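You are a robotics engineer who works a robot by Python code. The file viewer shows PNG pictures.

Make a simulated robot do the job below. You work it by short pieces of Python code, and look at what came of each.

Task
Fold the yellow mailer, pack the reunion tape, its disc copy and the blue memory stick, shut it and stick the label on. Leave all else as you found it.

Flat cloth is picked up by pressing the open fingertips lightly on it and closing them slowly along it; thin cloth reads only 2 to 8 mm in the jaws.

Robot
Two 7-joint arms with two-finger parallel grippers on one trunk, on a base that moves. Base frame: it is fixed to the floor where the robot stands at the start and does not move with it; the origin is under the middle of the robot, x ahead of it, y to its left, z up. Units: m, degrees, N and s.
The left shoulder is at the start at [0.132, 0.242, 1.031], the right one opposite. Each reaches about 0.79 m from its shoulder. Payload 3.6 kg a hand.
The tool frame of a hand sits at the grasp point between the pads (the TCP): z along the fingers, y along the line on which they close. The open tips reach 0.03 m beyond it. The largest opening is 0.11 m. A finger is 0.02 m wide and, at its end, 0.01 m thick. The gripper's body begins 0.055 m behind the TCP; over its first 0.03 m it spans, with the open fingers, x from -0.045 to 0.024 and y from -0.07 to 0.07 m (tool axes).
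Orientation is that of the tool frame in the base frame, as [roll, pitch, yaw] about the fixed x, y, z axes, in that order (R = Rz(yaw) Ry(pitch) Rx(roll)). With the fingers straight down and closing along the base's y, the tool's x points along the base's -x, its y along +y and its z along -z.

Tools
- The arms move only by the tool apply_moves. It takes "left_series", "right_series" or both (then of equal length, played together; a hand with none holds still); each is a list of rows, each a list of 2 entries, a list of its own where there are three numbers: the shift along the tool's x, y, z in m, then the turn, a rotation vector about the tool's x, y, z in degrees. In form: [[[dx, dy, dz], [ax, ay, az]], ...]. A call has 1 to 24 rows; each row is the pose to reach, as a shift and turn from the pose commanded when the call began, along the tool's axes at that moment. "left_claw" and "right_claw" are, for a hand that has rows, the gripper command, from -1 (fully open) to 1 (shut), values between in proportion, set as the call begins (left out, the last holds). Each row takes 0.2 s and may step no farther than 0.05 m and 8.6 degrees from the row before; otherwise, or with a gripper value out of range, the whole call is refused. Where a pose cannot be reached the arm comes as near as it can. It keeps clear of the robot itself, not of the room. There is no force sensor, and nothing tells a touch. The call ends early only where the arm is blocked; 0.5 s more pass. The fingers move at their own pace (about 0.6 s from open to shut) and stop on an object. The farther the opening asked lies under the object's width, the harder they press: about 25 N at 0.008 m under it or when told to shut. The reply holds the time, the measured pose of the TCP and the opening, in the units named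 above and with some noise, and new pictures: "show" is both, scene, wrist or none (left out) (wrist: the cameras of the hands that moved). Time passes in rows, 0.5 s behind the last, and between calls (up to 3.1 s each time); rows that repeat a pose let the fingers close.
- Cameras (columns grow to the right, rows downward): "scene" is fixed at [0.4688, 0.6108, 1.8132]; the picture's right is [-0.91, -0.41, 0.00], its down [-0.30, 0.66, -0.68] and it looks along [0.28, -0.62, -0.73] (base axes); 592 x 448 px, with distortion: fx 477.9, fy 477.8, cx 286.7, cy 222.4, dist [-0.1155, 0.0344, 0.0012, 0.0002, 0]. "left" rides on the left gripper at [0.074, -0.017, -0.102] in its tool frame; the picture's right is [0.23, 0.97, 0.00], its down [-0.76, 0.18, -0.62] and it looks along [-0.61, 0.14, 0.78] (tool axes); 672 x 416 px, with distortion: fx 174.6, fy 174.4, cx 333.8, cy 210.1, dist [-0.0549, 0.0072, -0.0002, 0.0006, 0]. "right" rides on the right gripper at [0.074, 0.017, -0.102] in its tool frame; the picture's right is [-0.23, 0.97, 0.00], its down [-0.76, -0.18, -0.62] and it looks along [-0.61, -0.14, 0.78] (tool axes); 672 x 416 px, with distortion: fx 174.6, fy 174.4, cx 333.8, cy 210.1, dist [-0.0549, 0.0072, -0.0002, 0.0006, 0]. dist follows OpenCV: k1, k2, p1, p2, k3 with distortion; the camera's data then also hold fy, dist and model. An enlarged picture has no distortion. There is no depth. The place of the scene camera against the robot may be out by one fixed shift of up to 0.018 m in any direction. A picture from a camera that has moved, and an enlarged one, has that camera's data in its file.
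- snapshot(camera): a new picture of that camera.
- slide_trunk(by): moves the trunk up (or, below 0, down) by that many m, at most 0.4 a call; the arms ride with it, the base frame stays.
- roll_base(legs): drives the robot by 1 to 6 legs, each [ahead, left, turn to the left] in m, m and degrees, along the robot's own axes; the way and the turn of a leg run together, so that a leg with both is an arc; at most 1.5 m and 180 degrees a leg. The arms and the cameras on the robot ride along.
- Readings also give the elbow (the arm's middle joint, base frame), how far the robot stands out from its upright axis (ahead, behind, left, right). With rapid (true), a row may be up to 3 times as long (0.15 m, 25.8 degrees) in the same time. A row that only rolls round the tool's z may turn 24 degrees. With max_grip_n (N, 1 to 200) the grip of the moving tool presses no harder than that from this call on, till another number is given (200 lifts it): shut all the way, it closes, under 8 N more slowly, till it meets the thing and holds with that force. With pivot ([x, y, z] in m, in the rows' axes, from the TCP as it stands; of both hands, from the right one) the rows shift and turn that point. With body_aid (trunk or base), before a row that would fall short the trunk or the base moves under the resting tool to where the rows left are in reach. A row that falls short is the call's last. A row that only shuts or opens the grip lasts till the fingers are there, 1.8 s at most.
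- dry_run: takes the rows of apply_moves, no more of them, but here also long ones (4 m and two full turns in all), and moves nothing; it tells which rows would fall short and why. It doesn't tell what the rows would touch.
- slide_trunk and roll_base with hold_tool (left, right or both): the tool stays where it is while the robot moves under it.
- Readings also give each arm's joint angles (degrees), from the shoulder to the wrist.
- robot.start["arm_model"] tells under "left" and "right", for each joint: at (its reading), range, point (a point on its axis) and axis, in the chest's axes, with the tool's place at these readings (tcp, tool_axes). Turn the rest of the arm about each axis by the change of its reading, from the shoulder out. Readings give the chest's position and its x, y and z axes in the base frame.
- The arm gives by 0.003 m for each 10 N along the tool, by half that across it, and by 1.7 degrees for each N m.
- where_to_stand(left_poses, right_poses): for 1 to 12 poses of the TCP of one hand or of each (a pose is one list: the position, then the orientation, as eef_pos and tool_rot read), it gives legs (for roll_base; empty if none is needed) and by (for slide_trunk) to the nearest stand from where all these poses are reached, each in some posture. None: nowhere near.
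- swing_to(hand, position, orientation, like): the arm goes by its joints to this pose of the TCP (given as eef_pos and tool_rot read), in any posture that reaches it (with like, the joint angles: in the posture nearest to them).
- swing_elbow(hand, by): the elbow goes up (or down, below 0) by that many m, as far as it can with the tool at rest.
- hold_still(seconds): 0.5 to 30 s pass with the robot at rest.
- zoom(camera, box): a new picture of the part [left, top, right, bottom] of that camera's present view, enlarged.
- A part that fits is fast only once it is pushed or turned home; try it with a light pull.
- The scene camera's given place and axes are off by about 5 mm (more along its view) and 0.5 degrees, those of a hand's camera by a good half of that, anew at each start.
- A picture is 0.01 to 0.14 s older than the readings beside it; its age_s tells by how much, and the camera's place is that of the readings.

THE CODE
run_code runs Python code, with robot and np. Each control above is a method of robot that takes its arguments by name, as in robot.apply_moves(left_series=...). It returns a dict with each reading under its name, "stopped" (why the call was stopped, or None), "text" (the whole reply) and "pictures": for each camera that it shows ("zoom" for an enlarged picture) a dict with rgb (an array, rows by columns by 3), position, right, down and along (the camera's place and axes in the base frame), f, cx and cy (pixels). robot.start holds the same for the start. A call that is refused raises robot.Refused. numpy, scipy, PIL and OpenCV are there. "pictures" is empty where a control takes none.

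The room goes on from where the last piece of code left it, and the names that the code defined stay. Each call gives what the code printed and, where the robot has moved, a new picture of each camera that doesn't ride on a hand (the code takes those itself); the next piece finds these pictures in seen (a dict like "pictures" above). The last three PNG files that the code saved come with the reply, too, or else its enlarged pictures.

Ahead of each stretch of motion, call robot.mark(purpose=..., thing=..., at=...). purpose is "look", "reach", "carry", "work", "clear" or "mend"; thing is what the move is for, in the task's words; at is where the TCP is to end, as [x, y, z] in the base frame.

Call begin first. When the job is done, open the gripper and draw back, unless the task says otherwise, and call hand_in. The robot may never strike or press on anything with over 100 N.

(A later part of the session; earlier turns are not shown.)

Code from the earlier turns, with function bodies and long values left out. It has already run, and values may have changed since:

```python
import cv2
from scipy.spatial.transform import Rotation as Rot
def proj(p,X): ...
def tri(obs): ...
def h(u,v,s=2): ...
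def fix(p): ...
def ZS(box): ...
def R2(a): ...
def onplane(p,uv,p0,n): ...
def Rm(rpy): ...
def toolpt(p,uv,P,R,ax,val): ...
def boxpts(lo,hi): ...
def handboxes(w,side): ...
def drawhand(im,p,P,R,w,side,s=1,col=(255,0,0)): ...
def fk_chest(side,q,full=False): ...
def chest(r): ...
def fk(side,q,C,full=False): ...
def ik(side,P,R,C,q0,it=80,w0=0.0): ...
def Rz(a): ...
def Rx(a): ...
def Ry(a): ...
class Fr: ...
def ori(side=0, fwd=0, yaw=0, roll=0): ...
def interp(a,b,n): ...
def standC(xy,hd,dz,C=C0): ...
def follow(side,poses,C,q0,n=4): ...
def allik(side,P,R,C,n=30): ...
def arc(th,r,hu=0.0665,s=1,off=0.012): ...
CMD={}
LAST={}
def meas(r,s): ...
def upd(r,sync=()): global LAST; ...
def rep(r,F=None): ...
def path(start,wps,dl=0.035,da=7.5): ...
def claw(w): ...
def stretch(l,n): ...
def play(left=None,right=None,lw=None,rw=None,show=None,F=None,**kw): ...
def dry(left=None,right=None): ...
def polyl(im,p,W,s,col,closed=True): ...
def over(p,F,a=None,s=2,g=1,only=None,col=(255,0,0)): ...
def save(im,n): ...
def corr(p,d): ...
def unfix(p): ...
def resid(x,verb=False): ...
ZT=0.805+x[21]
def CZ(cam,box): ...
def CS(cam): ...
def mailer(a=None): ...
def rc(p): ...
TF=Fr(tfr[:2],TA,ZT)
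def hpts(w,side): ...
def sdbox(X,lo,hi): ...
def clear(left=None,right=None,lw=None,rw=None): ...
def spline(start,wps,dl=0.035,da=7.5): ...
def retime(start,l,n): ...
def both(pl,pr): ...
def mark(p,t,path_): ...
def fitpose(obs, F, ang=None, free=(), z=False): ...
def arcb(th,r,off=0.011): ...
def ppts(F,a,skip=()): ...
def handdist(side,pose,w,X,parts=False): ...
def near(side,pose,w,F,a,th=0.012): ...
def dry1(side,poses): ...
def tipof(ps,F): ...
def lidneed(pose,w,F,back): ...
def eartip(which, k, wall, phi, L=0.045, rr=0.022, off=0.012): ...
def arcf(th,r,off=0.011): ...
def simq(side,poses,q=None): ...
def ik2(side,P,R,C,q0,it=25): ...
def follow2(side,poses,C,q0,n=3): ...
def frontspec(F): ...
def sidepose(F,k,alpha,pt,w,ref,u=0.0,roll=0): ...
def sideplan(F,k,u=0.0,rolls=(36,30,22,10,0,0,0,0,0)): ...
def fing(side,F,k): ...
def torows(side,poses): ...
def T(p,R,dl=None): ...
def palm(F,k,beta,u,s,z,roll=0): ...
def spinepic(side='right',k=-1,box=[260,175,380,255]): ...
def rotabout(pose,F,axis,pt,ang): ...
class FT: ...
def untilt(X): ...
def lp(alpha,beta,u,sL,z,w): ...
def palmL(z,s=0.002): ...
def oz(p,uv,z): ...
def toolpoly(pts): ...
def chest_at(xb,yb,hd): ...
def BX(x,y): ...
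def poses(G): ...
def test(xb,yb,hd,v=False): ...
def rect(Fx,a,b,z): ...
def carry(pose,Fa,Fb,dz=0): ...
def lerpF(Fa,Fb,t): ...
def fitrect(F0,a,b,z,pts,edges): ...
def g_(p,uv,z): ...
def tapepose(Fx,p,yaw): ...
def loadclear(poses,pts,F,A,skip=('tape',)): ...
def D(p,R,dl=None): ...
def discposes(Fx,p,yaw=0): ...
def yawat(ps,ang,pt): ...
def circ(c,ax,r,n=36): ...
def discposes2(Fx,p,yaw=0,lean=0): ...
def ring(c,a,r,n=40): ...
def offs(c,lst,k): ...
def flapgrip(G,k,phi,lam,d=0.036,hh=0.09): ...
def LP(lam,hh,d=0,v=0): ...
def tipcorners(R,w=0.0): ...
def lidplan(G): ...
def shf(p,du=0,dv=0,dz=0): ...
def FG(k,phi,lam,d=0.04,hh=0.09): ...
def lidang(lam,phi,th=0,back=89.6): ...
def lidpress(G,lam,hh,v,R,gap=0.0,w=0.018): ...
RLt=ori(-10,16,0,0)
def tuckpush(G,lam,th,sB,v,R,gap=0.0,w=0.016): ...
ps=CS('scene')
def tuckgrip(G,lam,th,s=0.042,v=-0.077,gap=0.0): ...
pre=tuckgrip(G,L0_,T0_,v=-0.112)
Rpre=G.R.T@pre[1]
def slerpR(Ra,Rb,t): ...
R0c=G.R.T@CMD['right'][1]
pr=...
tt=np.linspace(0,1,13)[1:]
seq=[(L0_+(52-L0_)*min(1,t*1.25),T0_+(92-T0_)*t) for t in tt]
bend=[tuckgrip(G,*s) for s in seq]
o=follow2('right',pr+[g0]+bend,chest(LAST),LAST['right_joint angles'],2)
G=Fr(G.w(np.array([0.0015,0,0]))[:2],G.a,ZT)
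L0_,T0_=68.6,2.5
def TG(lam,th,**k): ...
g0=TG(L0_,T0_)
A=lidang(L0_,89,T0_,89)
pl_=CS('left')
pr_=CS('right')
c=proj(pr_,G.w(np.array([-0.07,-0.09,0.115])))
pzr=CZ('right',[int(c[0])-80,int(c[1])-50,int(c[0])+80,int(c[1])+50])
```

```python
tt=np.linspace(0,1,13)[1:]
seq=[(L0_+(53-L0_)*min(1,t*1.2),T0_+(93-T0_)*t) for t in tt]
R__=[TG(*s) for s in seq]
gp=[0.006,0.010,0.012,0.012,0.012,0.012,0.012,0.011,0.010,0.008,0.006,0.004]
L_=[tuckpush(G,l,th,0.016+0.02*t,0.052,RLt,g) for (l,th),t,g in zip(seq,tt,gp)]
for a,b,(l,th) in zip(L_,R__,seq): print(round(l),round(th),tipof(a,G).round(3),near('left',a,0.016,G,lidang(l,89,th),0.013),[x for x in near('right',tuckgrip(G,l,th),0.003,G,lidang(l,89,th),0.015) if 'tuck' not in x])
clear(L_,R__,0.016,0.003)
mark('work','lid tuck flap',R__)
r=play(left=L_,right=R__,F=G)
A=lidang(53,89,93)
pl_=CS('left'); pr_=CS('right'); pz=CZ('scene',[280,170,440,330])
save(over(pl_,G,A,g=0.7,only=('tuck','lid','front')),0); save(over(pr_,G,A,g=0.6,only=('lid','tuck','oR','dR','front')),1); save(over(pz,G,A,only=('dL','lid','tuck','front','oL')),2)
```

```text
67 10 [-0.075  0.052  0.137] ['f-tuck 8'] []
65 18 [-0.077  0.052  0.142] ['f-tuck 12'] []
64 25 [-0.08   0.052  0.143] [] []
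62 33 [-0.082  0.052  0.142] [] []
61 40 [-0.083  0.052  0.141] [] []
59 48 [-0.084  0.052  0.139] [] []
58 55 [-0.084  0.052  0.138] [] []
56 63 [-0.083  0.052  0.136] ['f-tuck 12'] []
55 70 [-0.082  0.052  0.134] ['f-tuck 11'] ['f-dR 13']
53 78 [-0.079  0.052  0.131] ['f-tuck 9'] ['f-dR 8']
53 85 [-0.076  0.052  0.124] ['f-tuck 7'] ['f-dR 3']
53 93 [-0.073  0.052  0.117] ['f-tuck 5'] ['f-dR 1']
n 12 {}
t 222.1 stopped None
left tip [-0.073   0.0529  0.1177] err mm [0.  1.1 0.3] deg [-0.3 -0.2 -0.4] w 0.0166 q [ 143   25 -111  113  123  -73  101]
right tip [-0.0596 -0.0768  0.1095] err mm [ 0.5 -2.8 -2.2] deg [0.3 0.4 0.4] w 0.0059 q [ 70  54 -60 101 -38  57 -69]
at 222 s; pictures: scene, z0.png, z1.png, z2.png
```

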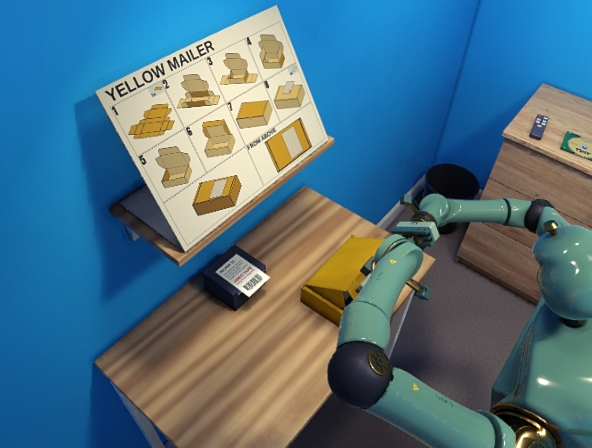

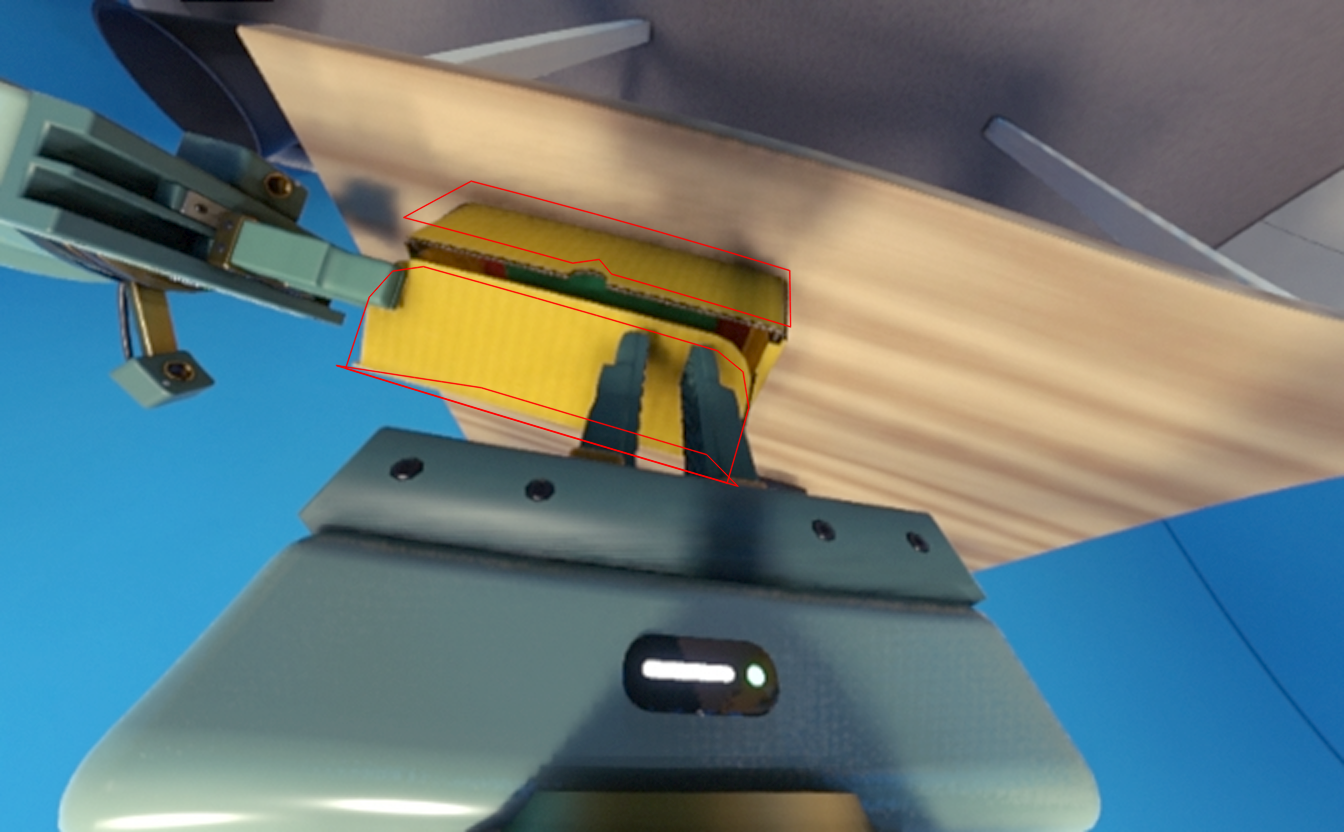

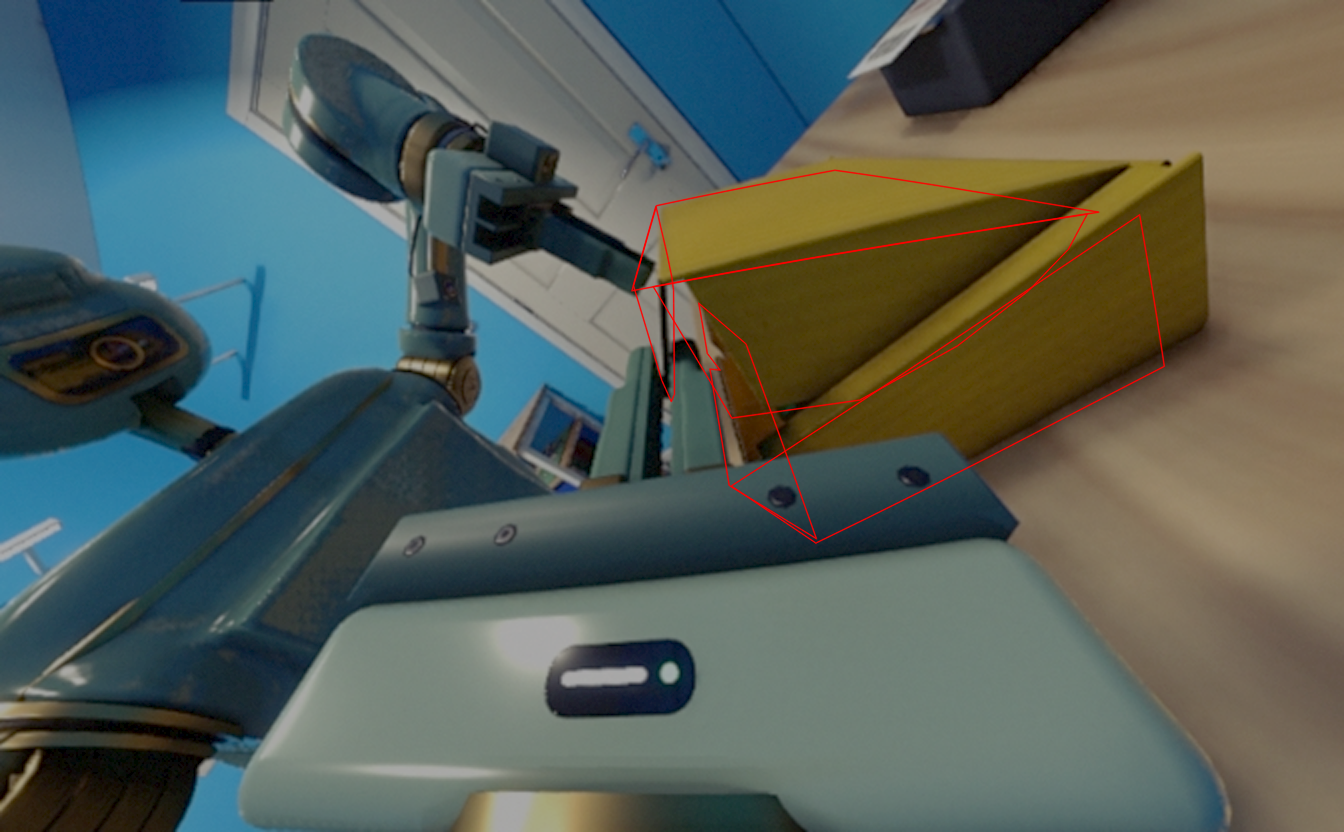

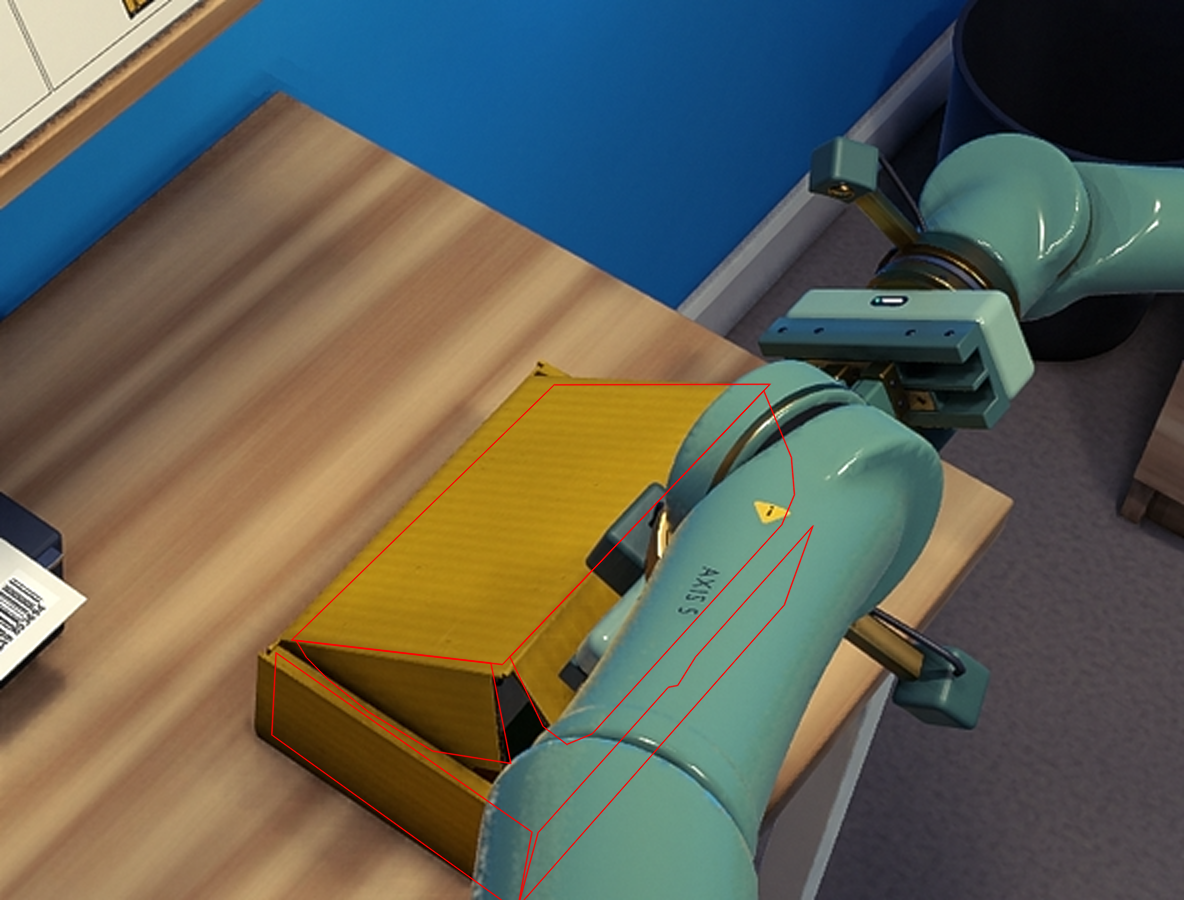

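```python
obs=[(pl_,h(786,336),('front',5)),(pl_,h(789,279),('front',6)),(pl_,h(464,204),('front',0)),(pl_,h(409,240),('front',1)),(pl_,h(354,366),('lid',1)),
 (pz,h(497,678),('lid',2)),(pz,h(280,643),('lid',3)),(pz,h(256,735),('back',3)),(pz,h(531,377),('lid',0)),
 (pr_,h(1127,165),('lid',0)),(pr_,h(662,280),('lid',1)),(pr_,h(660,209),('lid',2)),(pl_,h(712,333),('tuck',4)),(pl_,h(425,260),('tuck',3))]
G4,A4_=fitpose(obs,G,lidang(57,89,80),free=('back','lid','tuck','front'))
save(over(pl_,G4,A4_,g=0.7,only=('tuck','lid','front')),0); save(over(pr_,G4,A4_,g=0.6,only=('lid','tuck','oR','dR','front')),1); save(over(pz,G4,A4_,only=('dL','lid','tuck','front','oL')),2)
print(near('left',meas(LAST,'left'),0.016,G4,A4_,0.02),near('right',meas(LAST,'right'),0.006,G4,A4_,0.02))
print(tipof(meas(LAST,'left'),G4),tipof(meas(LAST,'right'),G4)); print(mailer(A4_)['tuck'].round(4),mailer(A4_)['front'][1].round(4))
```

```text
shift [0.0095 0.0019 0.    ] yaw -13.62 {'back': np.float64(91.3), 'lid': np.float64(54.9), 'tuck': np.float64(82.0), 'front': np.float64(87.1)} res [-1.  -1.6 -3.  -1.3  7.2 -1.1  1.4  0.3 -0.1  0.3  1.9 -1.6 -0.7 -0.8  2.2 -1.  -1.1  0.5  1.   2.5  0.2  1.8  0.9  2.3  2.6  2.3 -1.3  1.9]
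['f-tuck 5'] ['f-tuck 0', 'f-dR 6']
[-0.0804  0.0542  0.1177] [-0.0723 -0.0759  0.1095]
[[-0.0442 -0.0946  0.1391]
 [-0.0682 -0.0946  0.1121]
 [-0.0784 -0.0874  0.1008]
 [-0.0824 -0.0732  0.0962]
 [-0.0824  0.0732  0.0962]
 [-0.0784  0.0874  0.1008]
 [-0.0682  0.0946  0.1121]
 [-0.0442  0.0946  0.1391]] [-0.0718 -0.1078  0.0648]
at 222 s; pictures: z0.png, z1.png, z2.png
```

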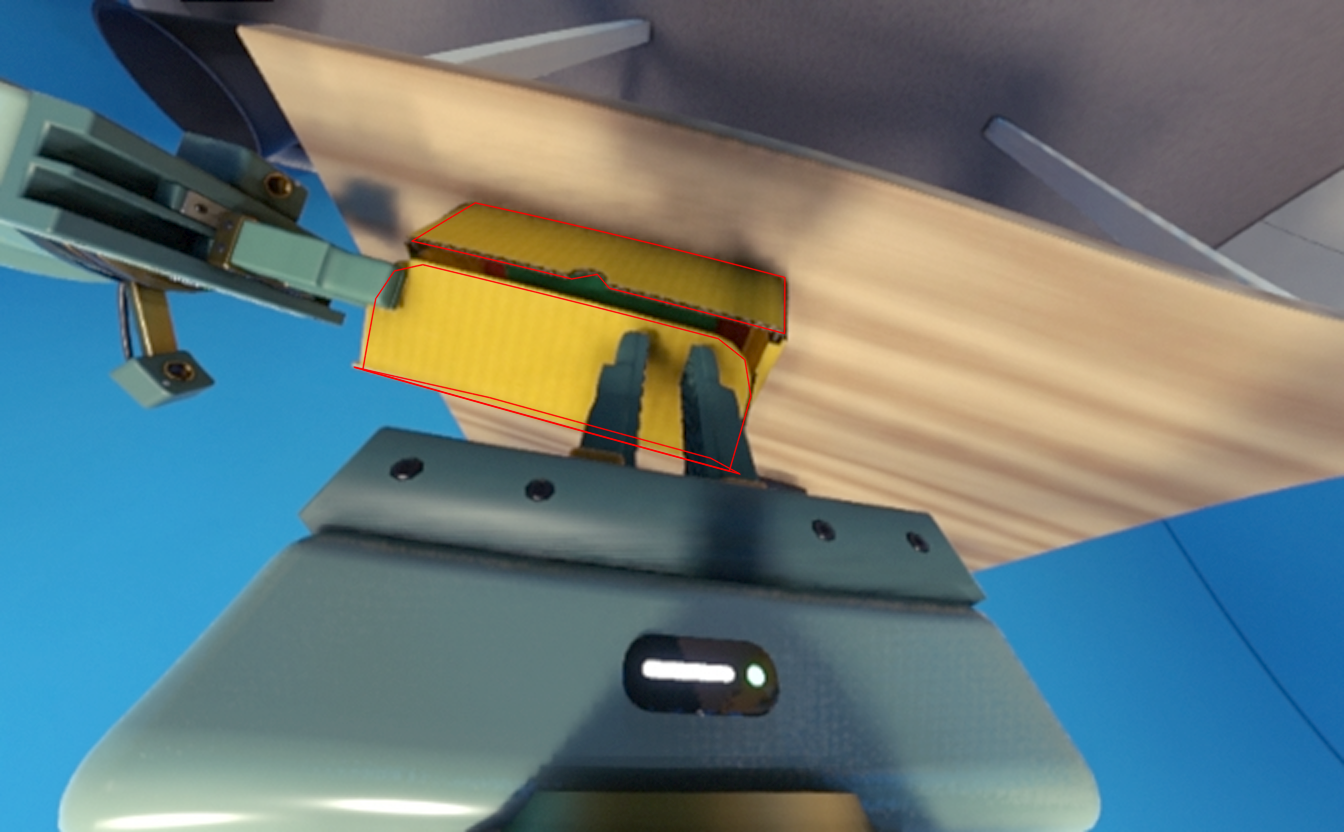

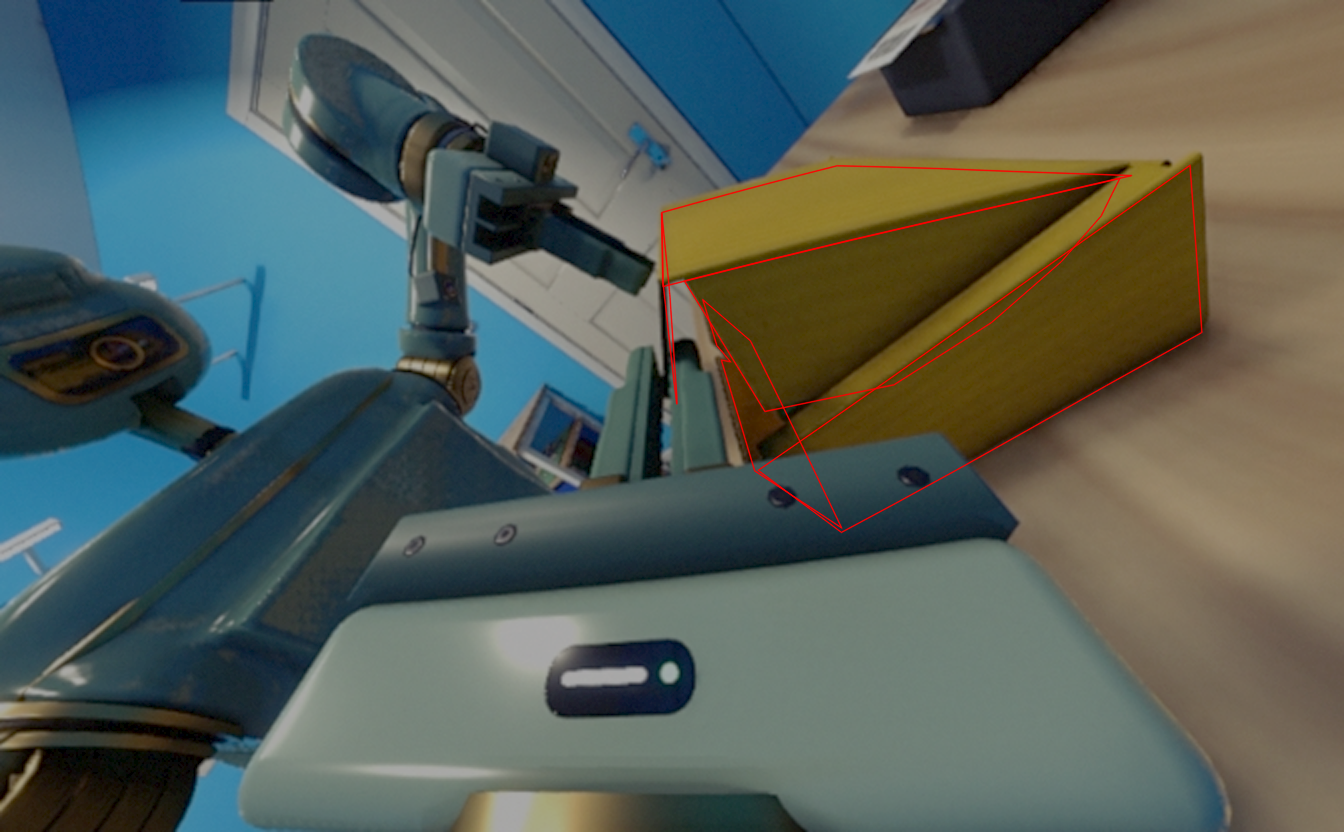

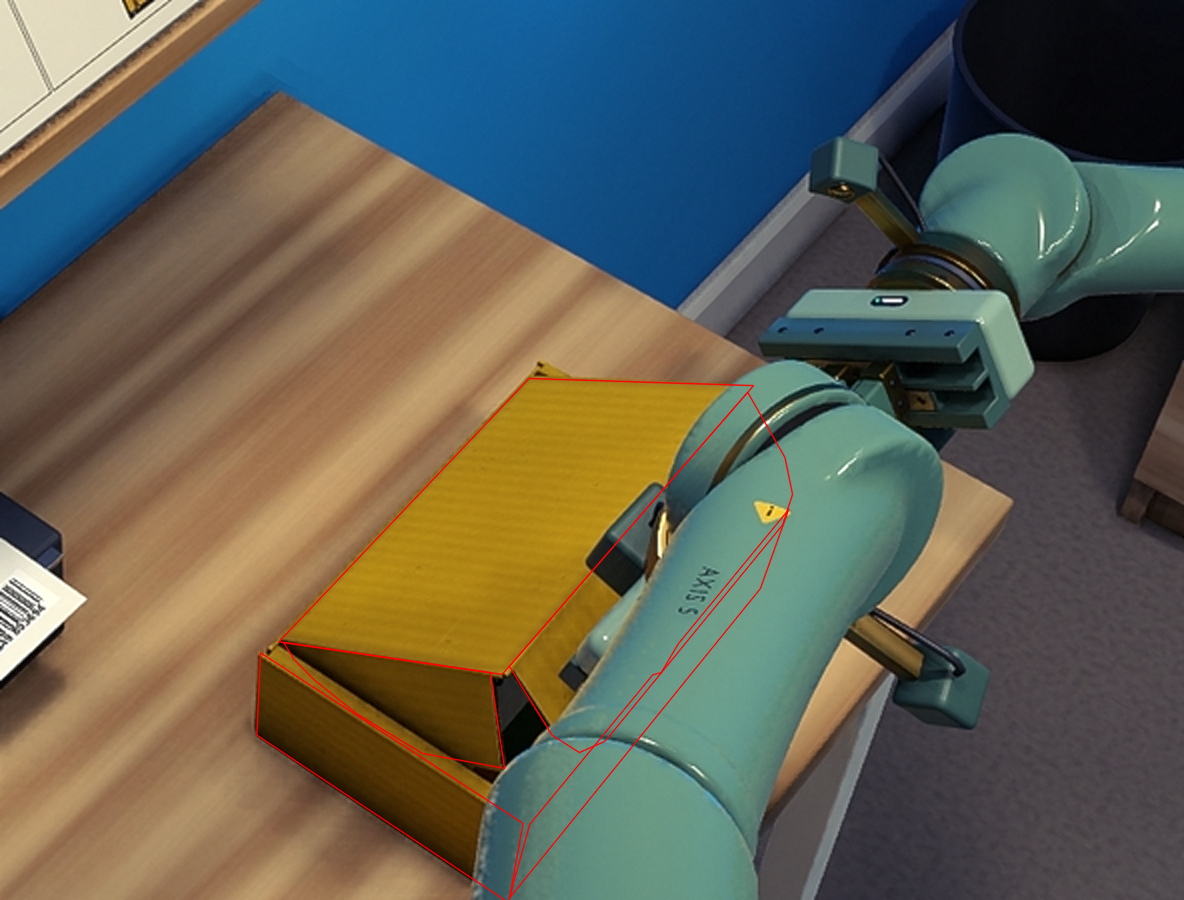

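```python
G=G4; F=G; A2=dict(A4_); HNG=mailer(A4_)['lid'][0].copy(); HNG[1]=0; print(HNG)
def lidang(lam,phi,th=0,back=91.3):
    a=dict(A2); a.update(back=back,lid=lam+90-back,dR=phi,dL=phi,tuck=th); return a
def roofpts(lam,th,hh=0.052,s=0.036,v=0.006):
    a=np.radians(lam+th); t=np.array([-np.sin(a),0,np.cos(a)]); n=np.array([np.cos(a),0,np.sin(a)])
    return LP(lam,hh,-0.0018,v),LP(lam,0.1327,0,v)+s*t+0.0018*n
def roof(lam,th,dz=0,**k):
    pl_,pt_=roofpts(lam,th,**k); d=pt_-pl_; f=-np.degrees(np.arctan2(d[2],-d[0]))
    R=ori(0,f,0,90)
    return G.tip((pl_+pt_)/2-dz*R[:,2],R),np.linalg.norm(d),f
for l,th in ((56.2,82),(56.5,90),(57,98),(58,106),(62,106),(66,106),(71,104),(72,100)):
    p,w,f=roof(l,th); Mm=mailer(lidang(l,89,th)); print(l,th,'w',round(w,4),'f',round(f,1),tipof(p,G).round(4),'tuck tip',Mm['tuck'][3][[0,2]].round(4),'front finger',roofpts(l,th)[1][[0,2]].round(4))
e0,w0,f0=roof(56.2,82)
c0=CMD['left']; R0c=G.R.T@c0[1]; Re=G.R.T@e0[1]
pl=spline(c0,[T((-0.083,0.052,0.142),slerpR(R0c,Re,0.1),0.025),T((-0.062,0.03,0.165),slerpR(R0c,Re,0.55)),roof(56.2,82,0.042)[0],roof(56.2,82,0.02)[0],(e0[0],e0[1],0.012)],dl=0.03)
A=lidang(56.2,89,82)
for i,a in enumerate(pl): print(tipof(a,G).round(3),near('left',a,0.106 if i>0 else 0.05,G,A,0.012))
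clear(pl,None,0.106,0.006); dry(pl)
```

```text
[0.0661 0.     0.0654]
56.2 82 w 0.0951 f -10.8 [-0.0228  0.006   0.1047] tuck tip [-0.0824  0.0963] front finger [-0.0695  0.1135]
56.5 90 w 0.0907 f -8.9 [-0.0211  0.006   0.1026] tuck tip [-0.0762  0.0907] front finger [-0.0659  0.1096]
57 98 w 0.0862 f -7.1 [-0.0193  0.006   0.1005] tuck tip [-0.0694  0.0856] front finger [-0.062   0.1058]
58 106 w 0.0814 f -5.0 [-0.0175  0.006   0.098 ] tuck tip [-0.0622  0.0805] front finger [-0.0581  0.1016]
62 106 w 0.0814 f -1.0 [-0.0196  0.006   0.0921] tuck tip [-0.0629  0.0715] front finger [-0.0603  0.0928]
66 106 w 0.0814 f 3.0 [-0.0213  0.006   0.086 ] tuck tip [-0.063   0.0624] front finger [-0.0619  0.0839]
71 104 w 0.0826 f 7.7 [-0.0234  0.006   0.0784] tuck tip [-0.0643  0.0513] front finger [-0.0643  0.0729]
72 100 w 0.085 f 8.2 [-0.0248  0.006   0.0771] tuck tip [-0.068   0.0495] front finger [-0.0669  0.071 ]
[-0.082  0.052  0.137] []
[-0.083  0.051  0.146] []
[-0.082  0.049  0.152] ['f-lid 8', 'f-tuck 10']
[-0.079  0.045  0.157] ['f-lid 10', 'f-tuck 11']
[-0.075  0.041  0.161] []
[-0.071  0.037  0.163] []
[-0.066  0.033  0.165] []
[-0.061  0.029  0.165] []
[-0.054  0.025  0.164] []
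[-0.045  0.02   0.163] []
[-0.035  0.015  0.161] []
[-0.025  0.011  0.157] []
[-0.018  0.007  0.153] []
[-0.015  0.006  0.147] []
[-0.019  0.006  0.125] []
[-0.022  0.006  0.111] ['f-lid 10', 'f-tuck 10']
[-0.023  0.006  0.105] ['f-lid 4', 'f-tuck 7']
n 17 {}
every row is in reach
at 222 s; pictures: scene
```

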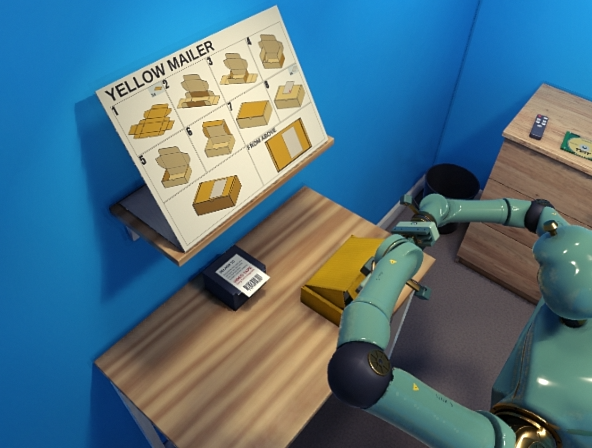

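```python
pl=spline(c0,[T((-0.084,0.052,0.146),slerpR(R0c,Re,0.1),0.025),T((-0.062,0.03,0.169),slerpR(R0c,Re,0.55)),roof(56.2,82,0.042)[0],roof(56.2,82,0.02)[0],(e0[0],e0[1],0.012)],dl=0.03)
mark('reach','lid and tuck flap',pl)
r=play(left=pl[:2],F=G)
r=play(left=pl[2:],lw=0.107,F=G,max_grip_n=200)
pl_=CS('left'); pr_=CS('right')
save(over(pl_,G,A,g=0.7,only=('tuck','lid','front','oL','dL')),0); save(over(pr_,G,A,g=0.6,only=('lid','tuck','oR','dR','front')),1)
```

```text
t 223.0 stopped None
left tip [-0.0846  0.0508  0.1498] err mm [-0.5 -0.4 -0.3] deg [-0.1 -0.  -0.1] w 0.0166 q [ 142   26 -106  108  133  -80   86]
right tip [-0.0723 -0.0756  0.1097] err mm [ 0.5 -2.5 -2.1] deg [0.3 0.2 0.4] w 0.0058 q [ 70  54 -60 101 -38  57 -69]
t 226.5 stopped None
left tip [-0.0249  0.006   0.1041] err mm [-2.2  0.6 -0.6] deg [-0.3 -0.2 -0.1] w 0.1076 q [ 120    1  -93   56  154 -124   12]
right tip [-0.0721 -0.076   0.1097] err mm [ 0.5 -2.9 -2.1] deg [0.3 0.3 0.1] w 0.005 q [ 69  54 -60 101 -38  56 -69]
at 226 s; pictures: scene, z0.png, z1.png
```

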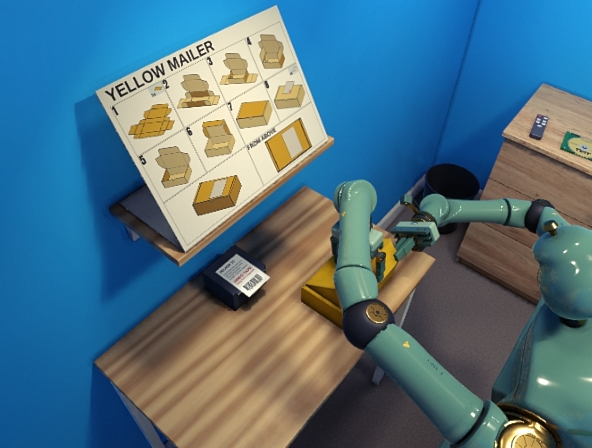

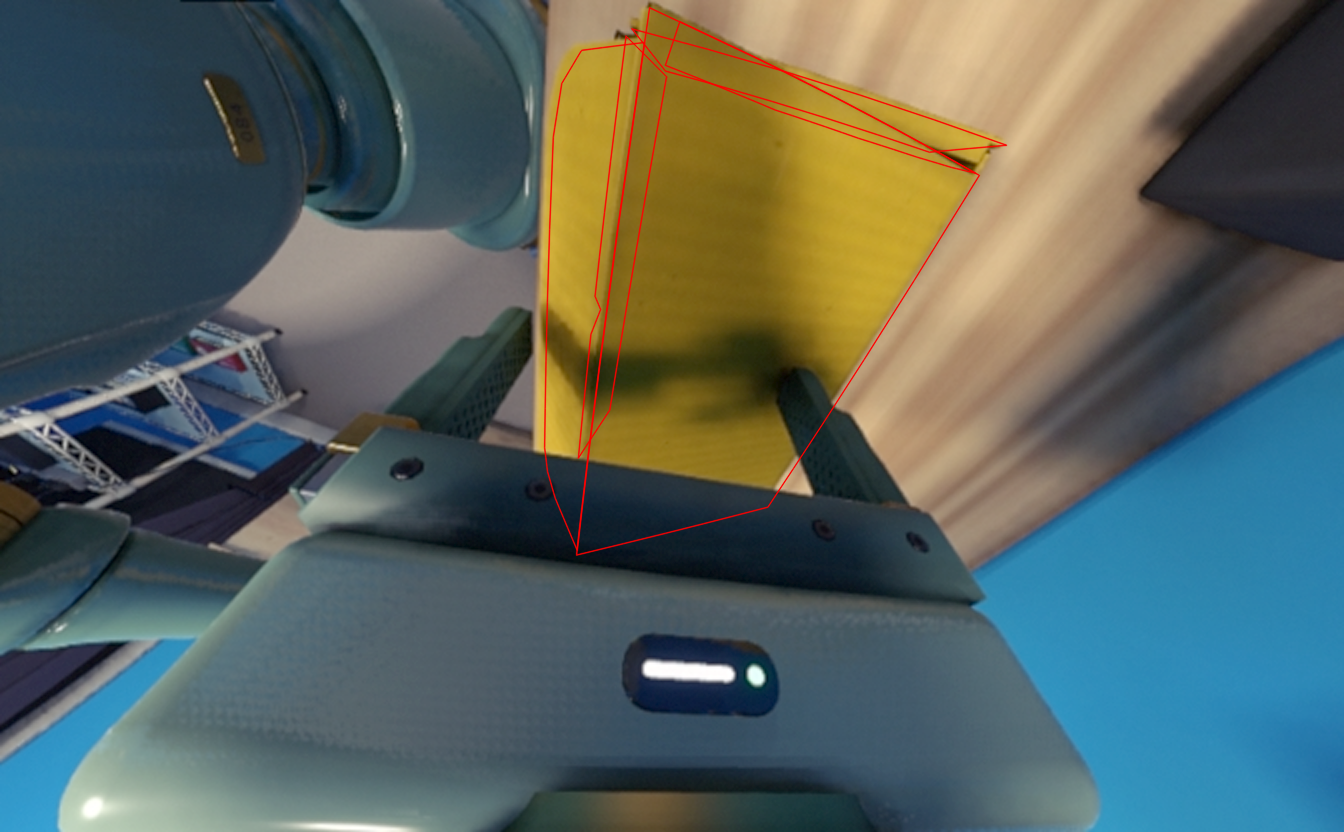

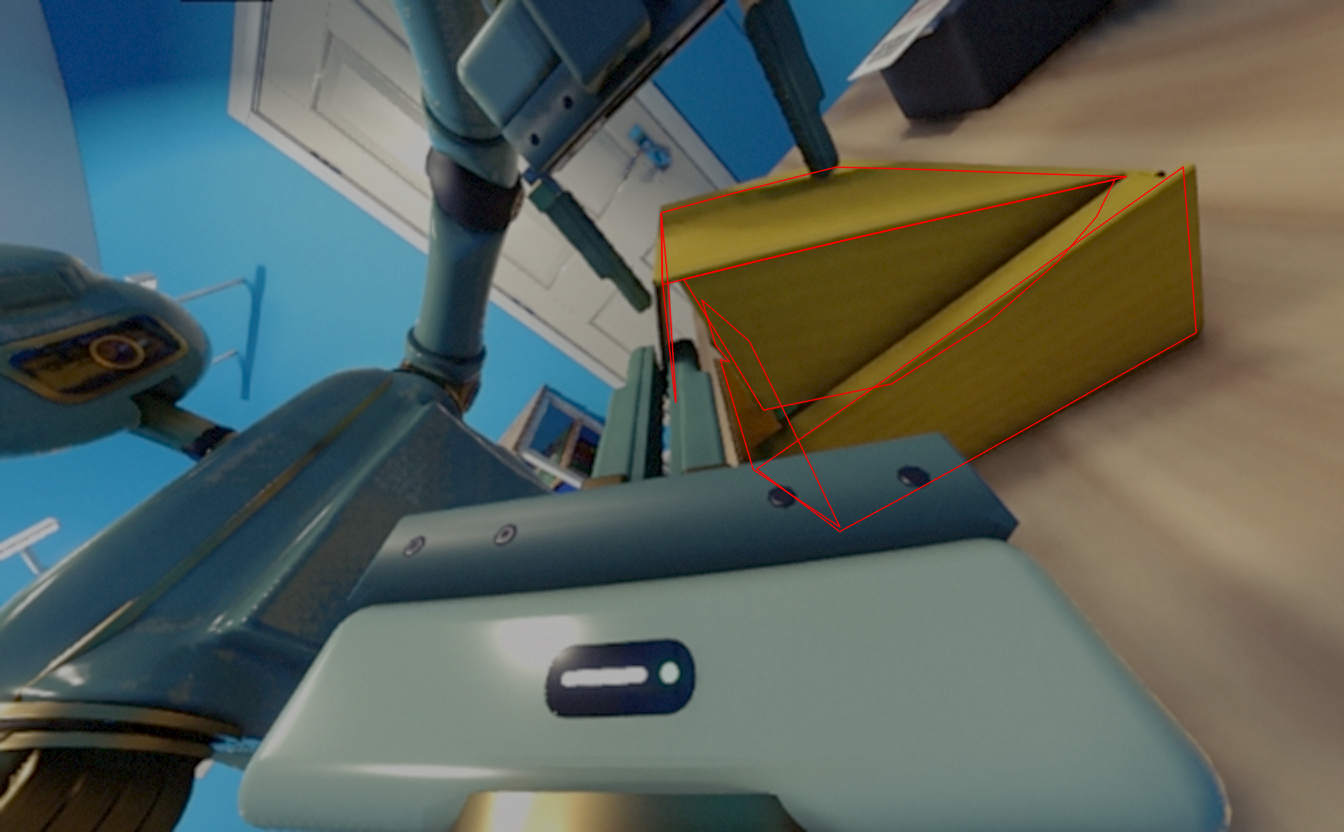

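```python
obs=[(pl_,h(650,5),('lid',2)),(pl_,h(973,174),('lid',3)),(pl_,h(616,35),('front',5)),
 (pr_,h(1120,176),('lid',0)),(pr_,h(657,282),('lid',1)),(pr_,h(660,208),('lid',2)),(pl_,h(546,135),('tuck',4))]
pz=CZ('scene',[280,170,440,330]); save(over(pz,G,A,only=('dL','lid','tuck','front','oL')),2)
G5,A5_=fitpose(obs,G,A,free=('lid','tuck'))
Pm,Rm_=meas(LAST,'left'); w=LAST['left_width']
tips=[Pm+Rm_@np.array([x,k*w/2,0.03]) for k in (1,-1) for x in (-.01,.01)]
print([G5.b(t).round(4) for t in tips]); print(near('left',(Pm,Rm_),w,G5,A5_,0.02))
pzr=CZ('right',[290,50,450,180]); im=over(pzr,G5,A5_,g=0.6,only=('lid','tuck'))
for t in tips: u=proj(pzr,t); cv2.circle(im,(int(2*u[0]),int(2*u[1])),3,(0,255,255),-1)
save(im,0); save(over(pl_,G5,A5_,g=0.7,only=('tuck','lid','front','oL','dL')),1)
```

```text
shift [-0.0015 -0.0002  0.    ] yaw -13.62 {'lid': np.float64(53.6), 'tuck': np.float64(81.9)} res [-0.5 -0.1  0.6  0.1  1.8  0.2  0.2  1.2 -0.2 -1.2 -1.1  1.2 -0.1  0.4]
[array([ 0.0294, -0.0039,  0.0943]), array([0.0295, 0.0161, 0.0942]), array([-0.0764, -0.0037,  0.1139]), array([-0.0763,  0.0163,  0.1138])]
['f-lid 3', 'f-tuck 6']
at 226 s; pictures: z2.png, z0.png, z1.png
```

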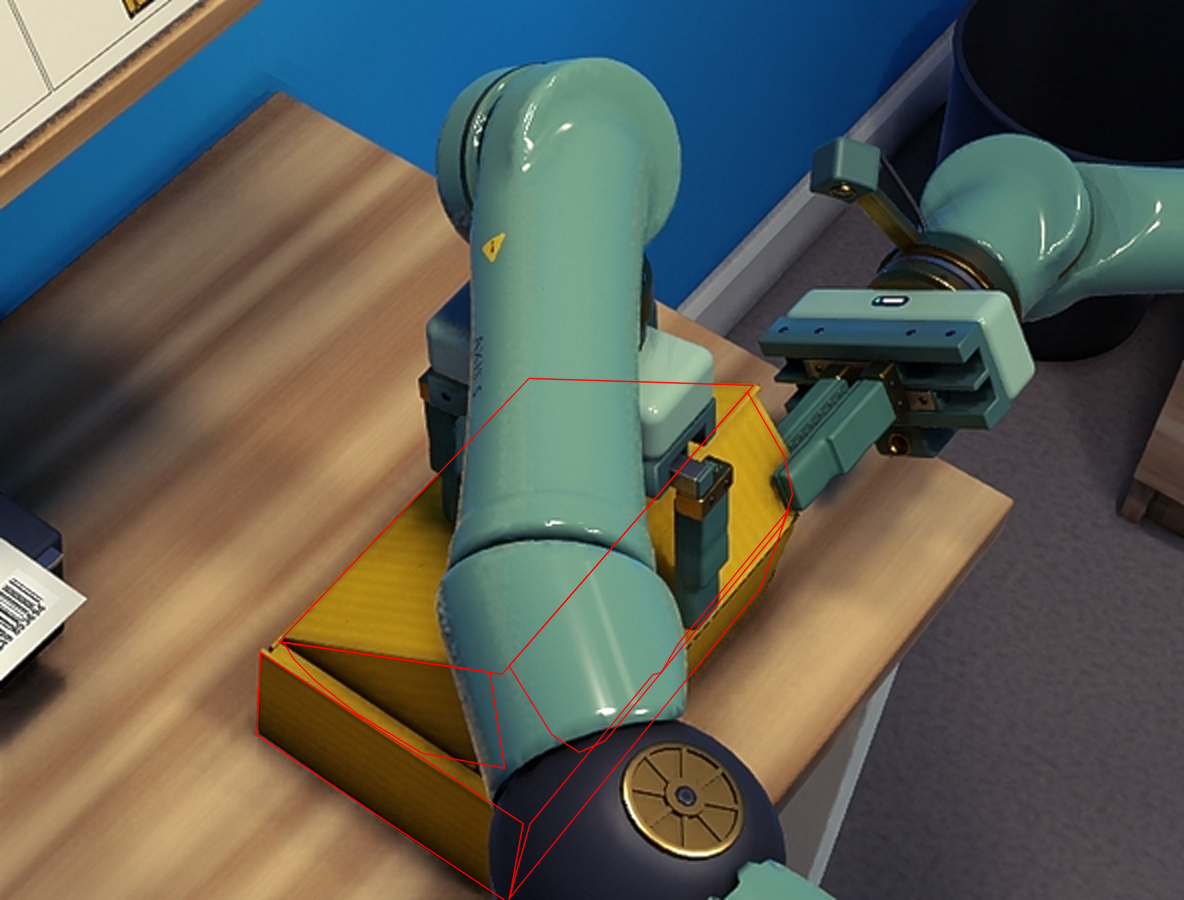

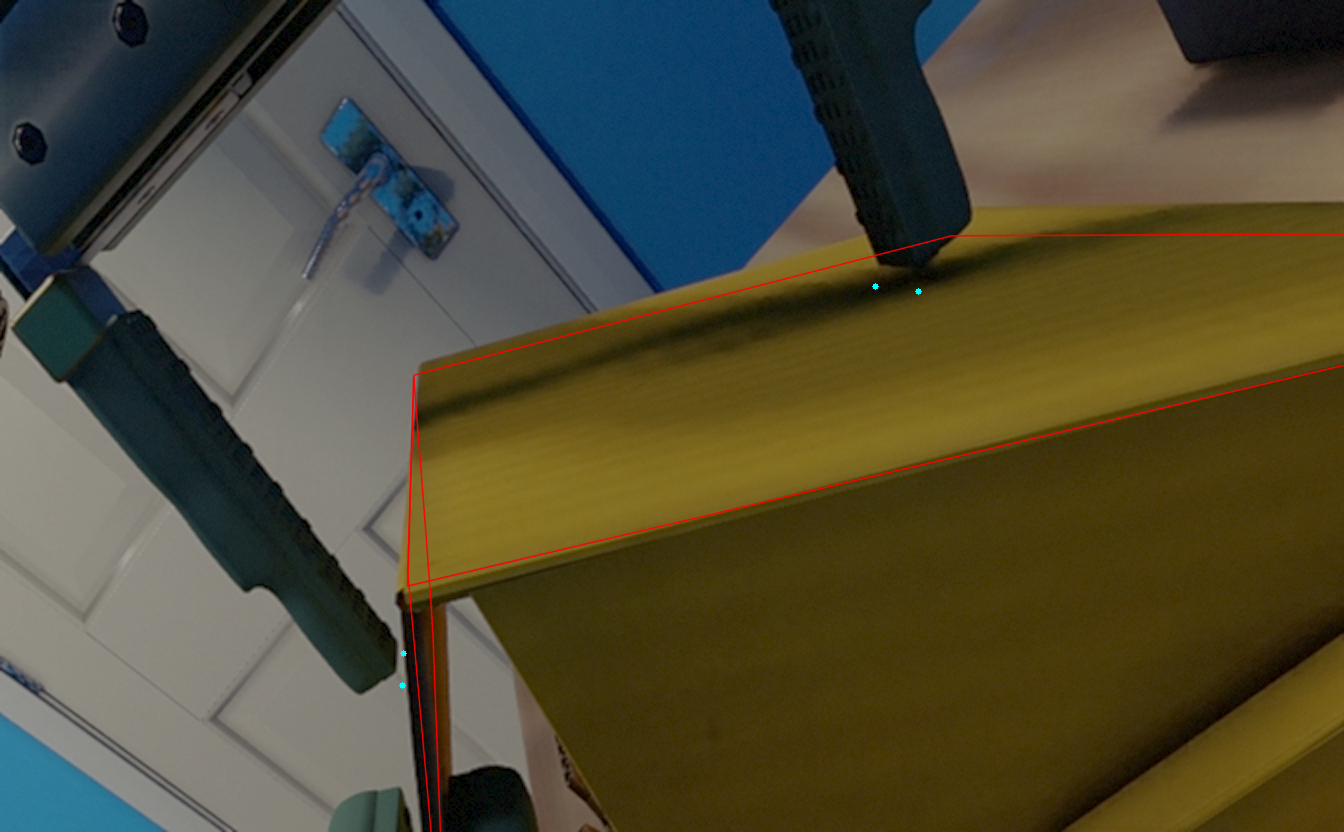

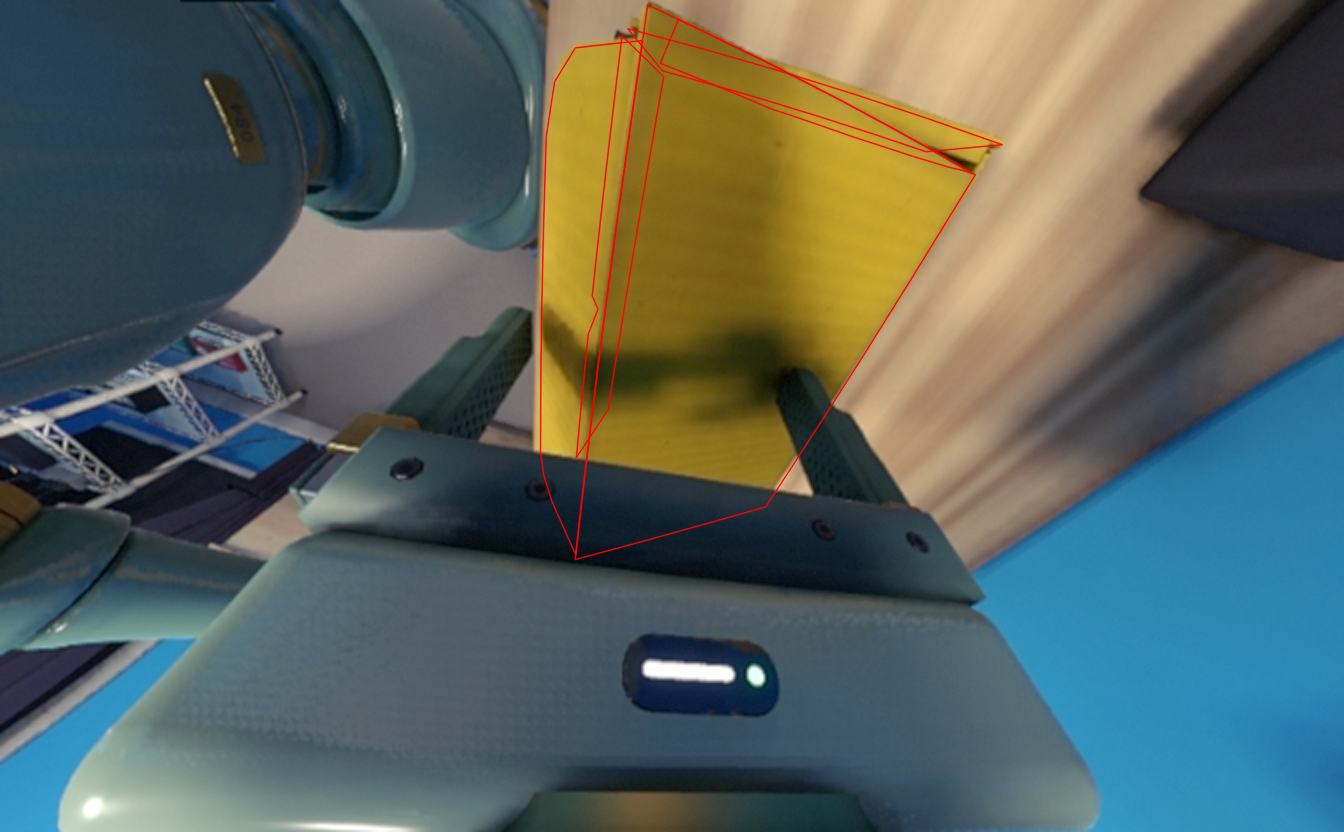

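```python
G=G5; F=G
def RF(lam,th,**k):
    p,w,f=roof(lam,th,**k); return shf(p,0.002,0,0.0005),w
p,w=RF(55.3,86); print(w)
mark('work','lid and tuck flap',[RF(71,103)[0]])
r=play(left=[p,p],lw=w,F=G)
A=lidang(55.3,89,86)
pl_=CS('left'); pr_=CS('right')
save(over(pl_,G,A,g=0.7,only=('tuck','lid','front','oL','dL')),0); save(over(pr_,G,A,g=0.6,only=('lid','tuck','oR','dR','front')),1)
```

```text
0.09294583154659579
t 227.4 stopped None
left tip [-0.0213  0.0069  0.106 ] err mm [-1.9  1.4  0.3] deg [-0.1 -0.1 -0.2] w 0.0928 q [ 120    0  -93   55  154 -125   12]
right tip [-0.0704 -0.0754  0.1097] err mm [ 0.7 -2.6 -2. ] deg [0.2 0.6 0.1] w 0.0035 q [ 70  54 -60 101 -38  56 -69]
at 227 s; pictures: scene, z0.png, z1.png
```

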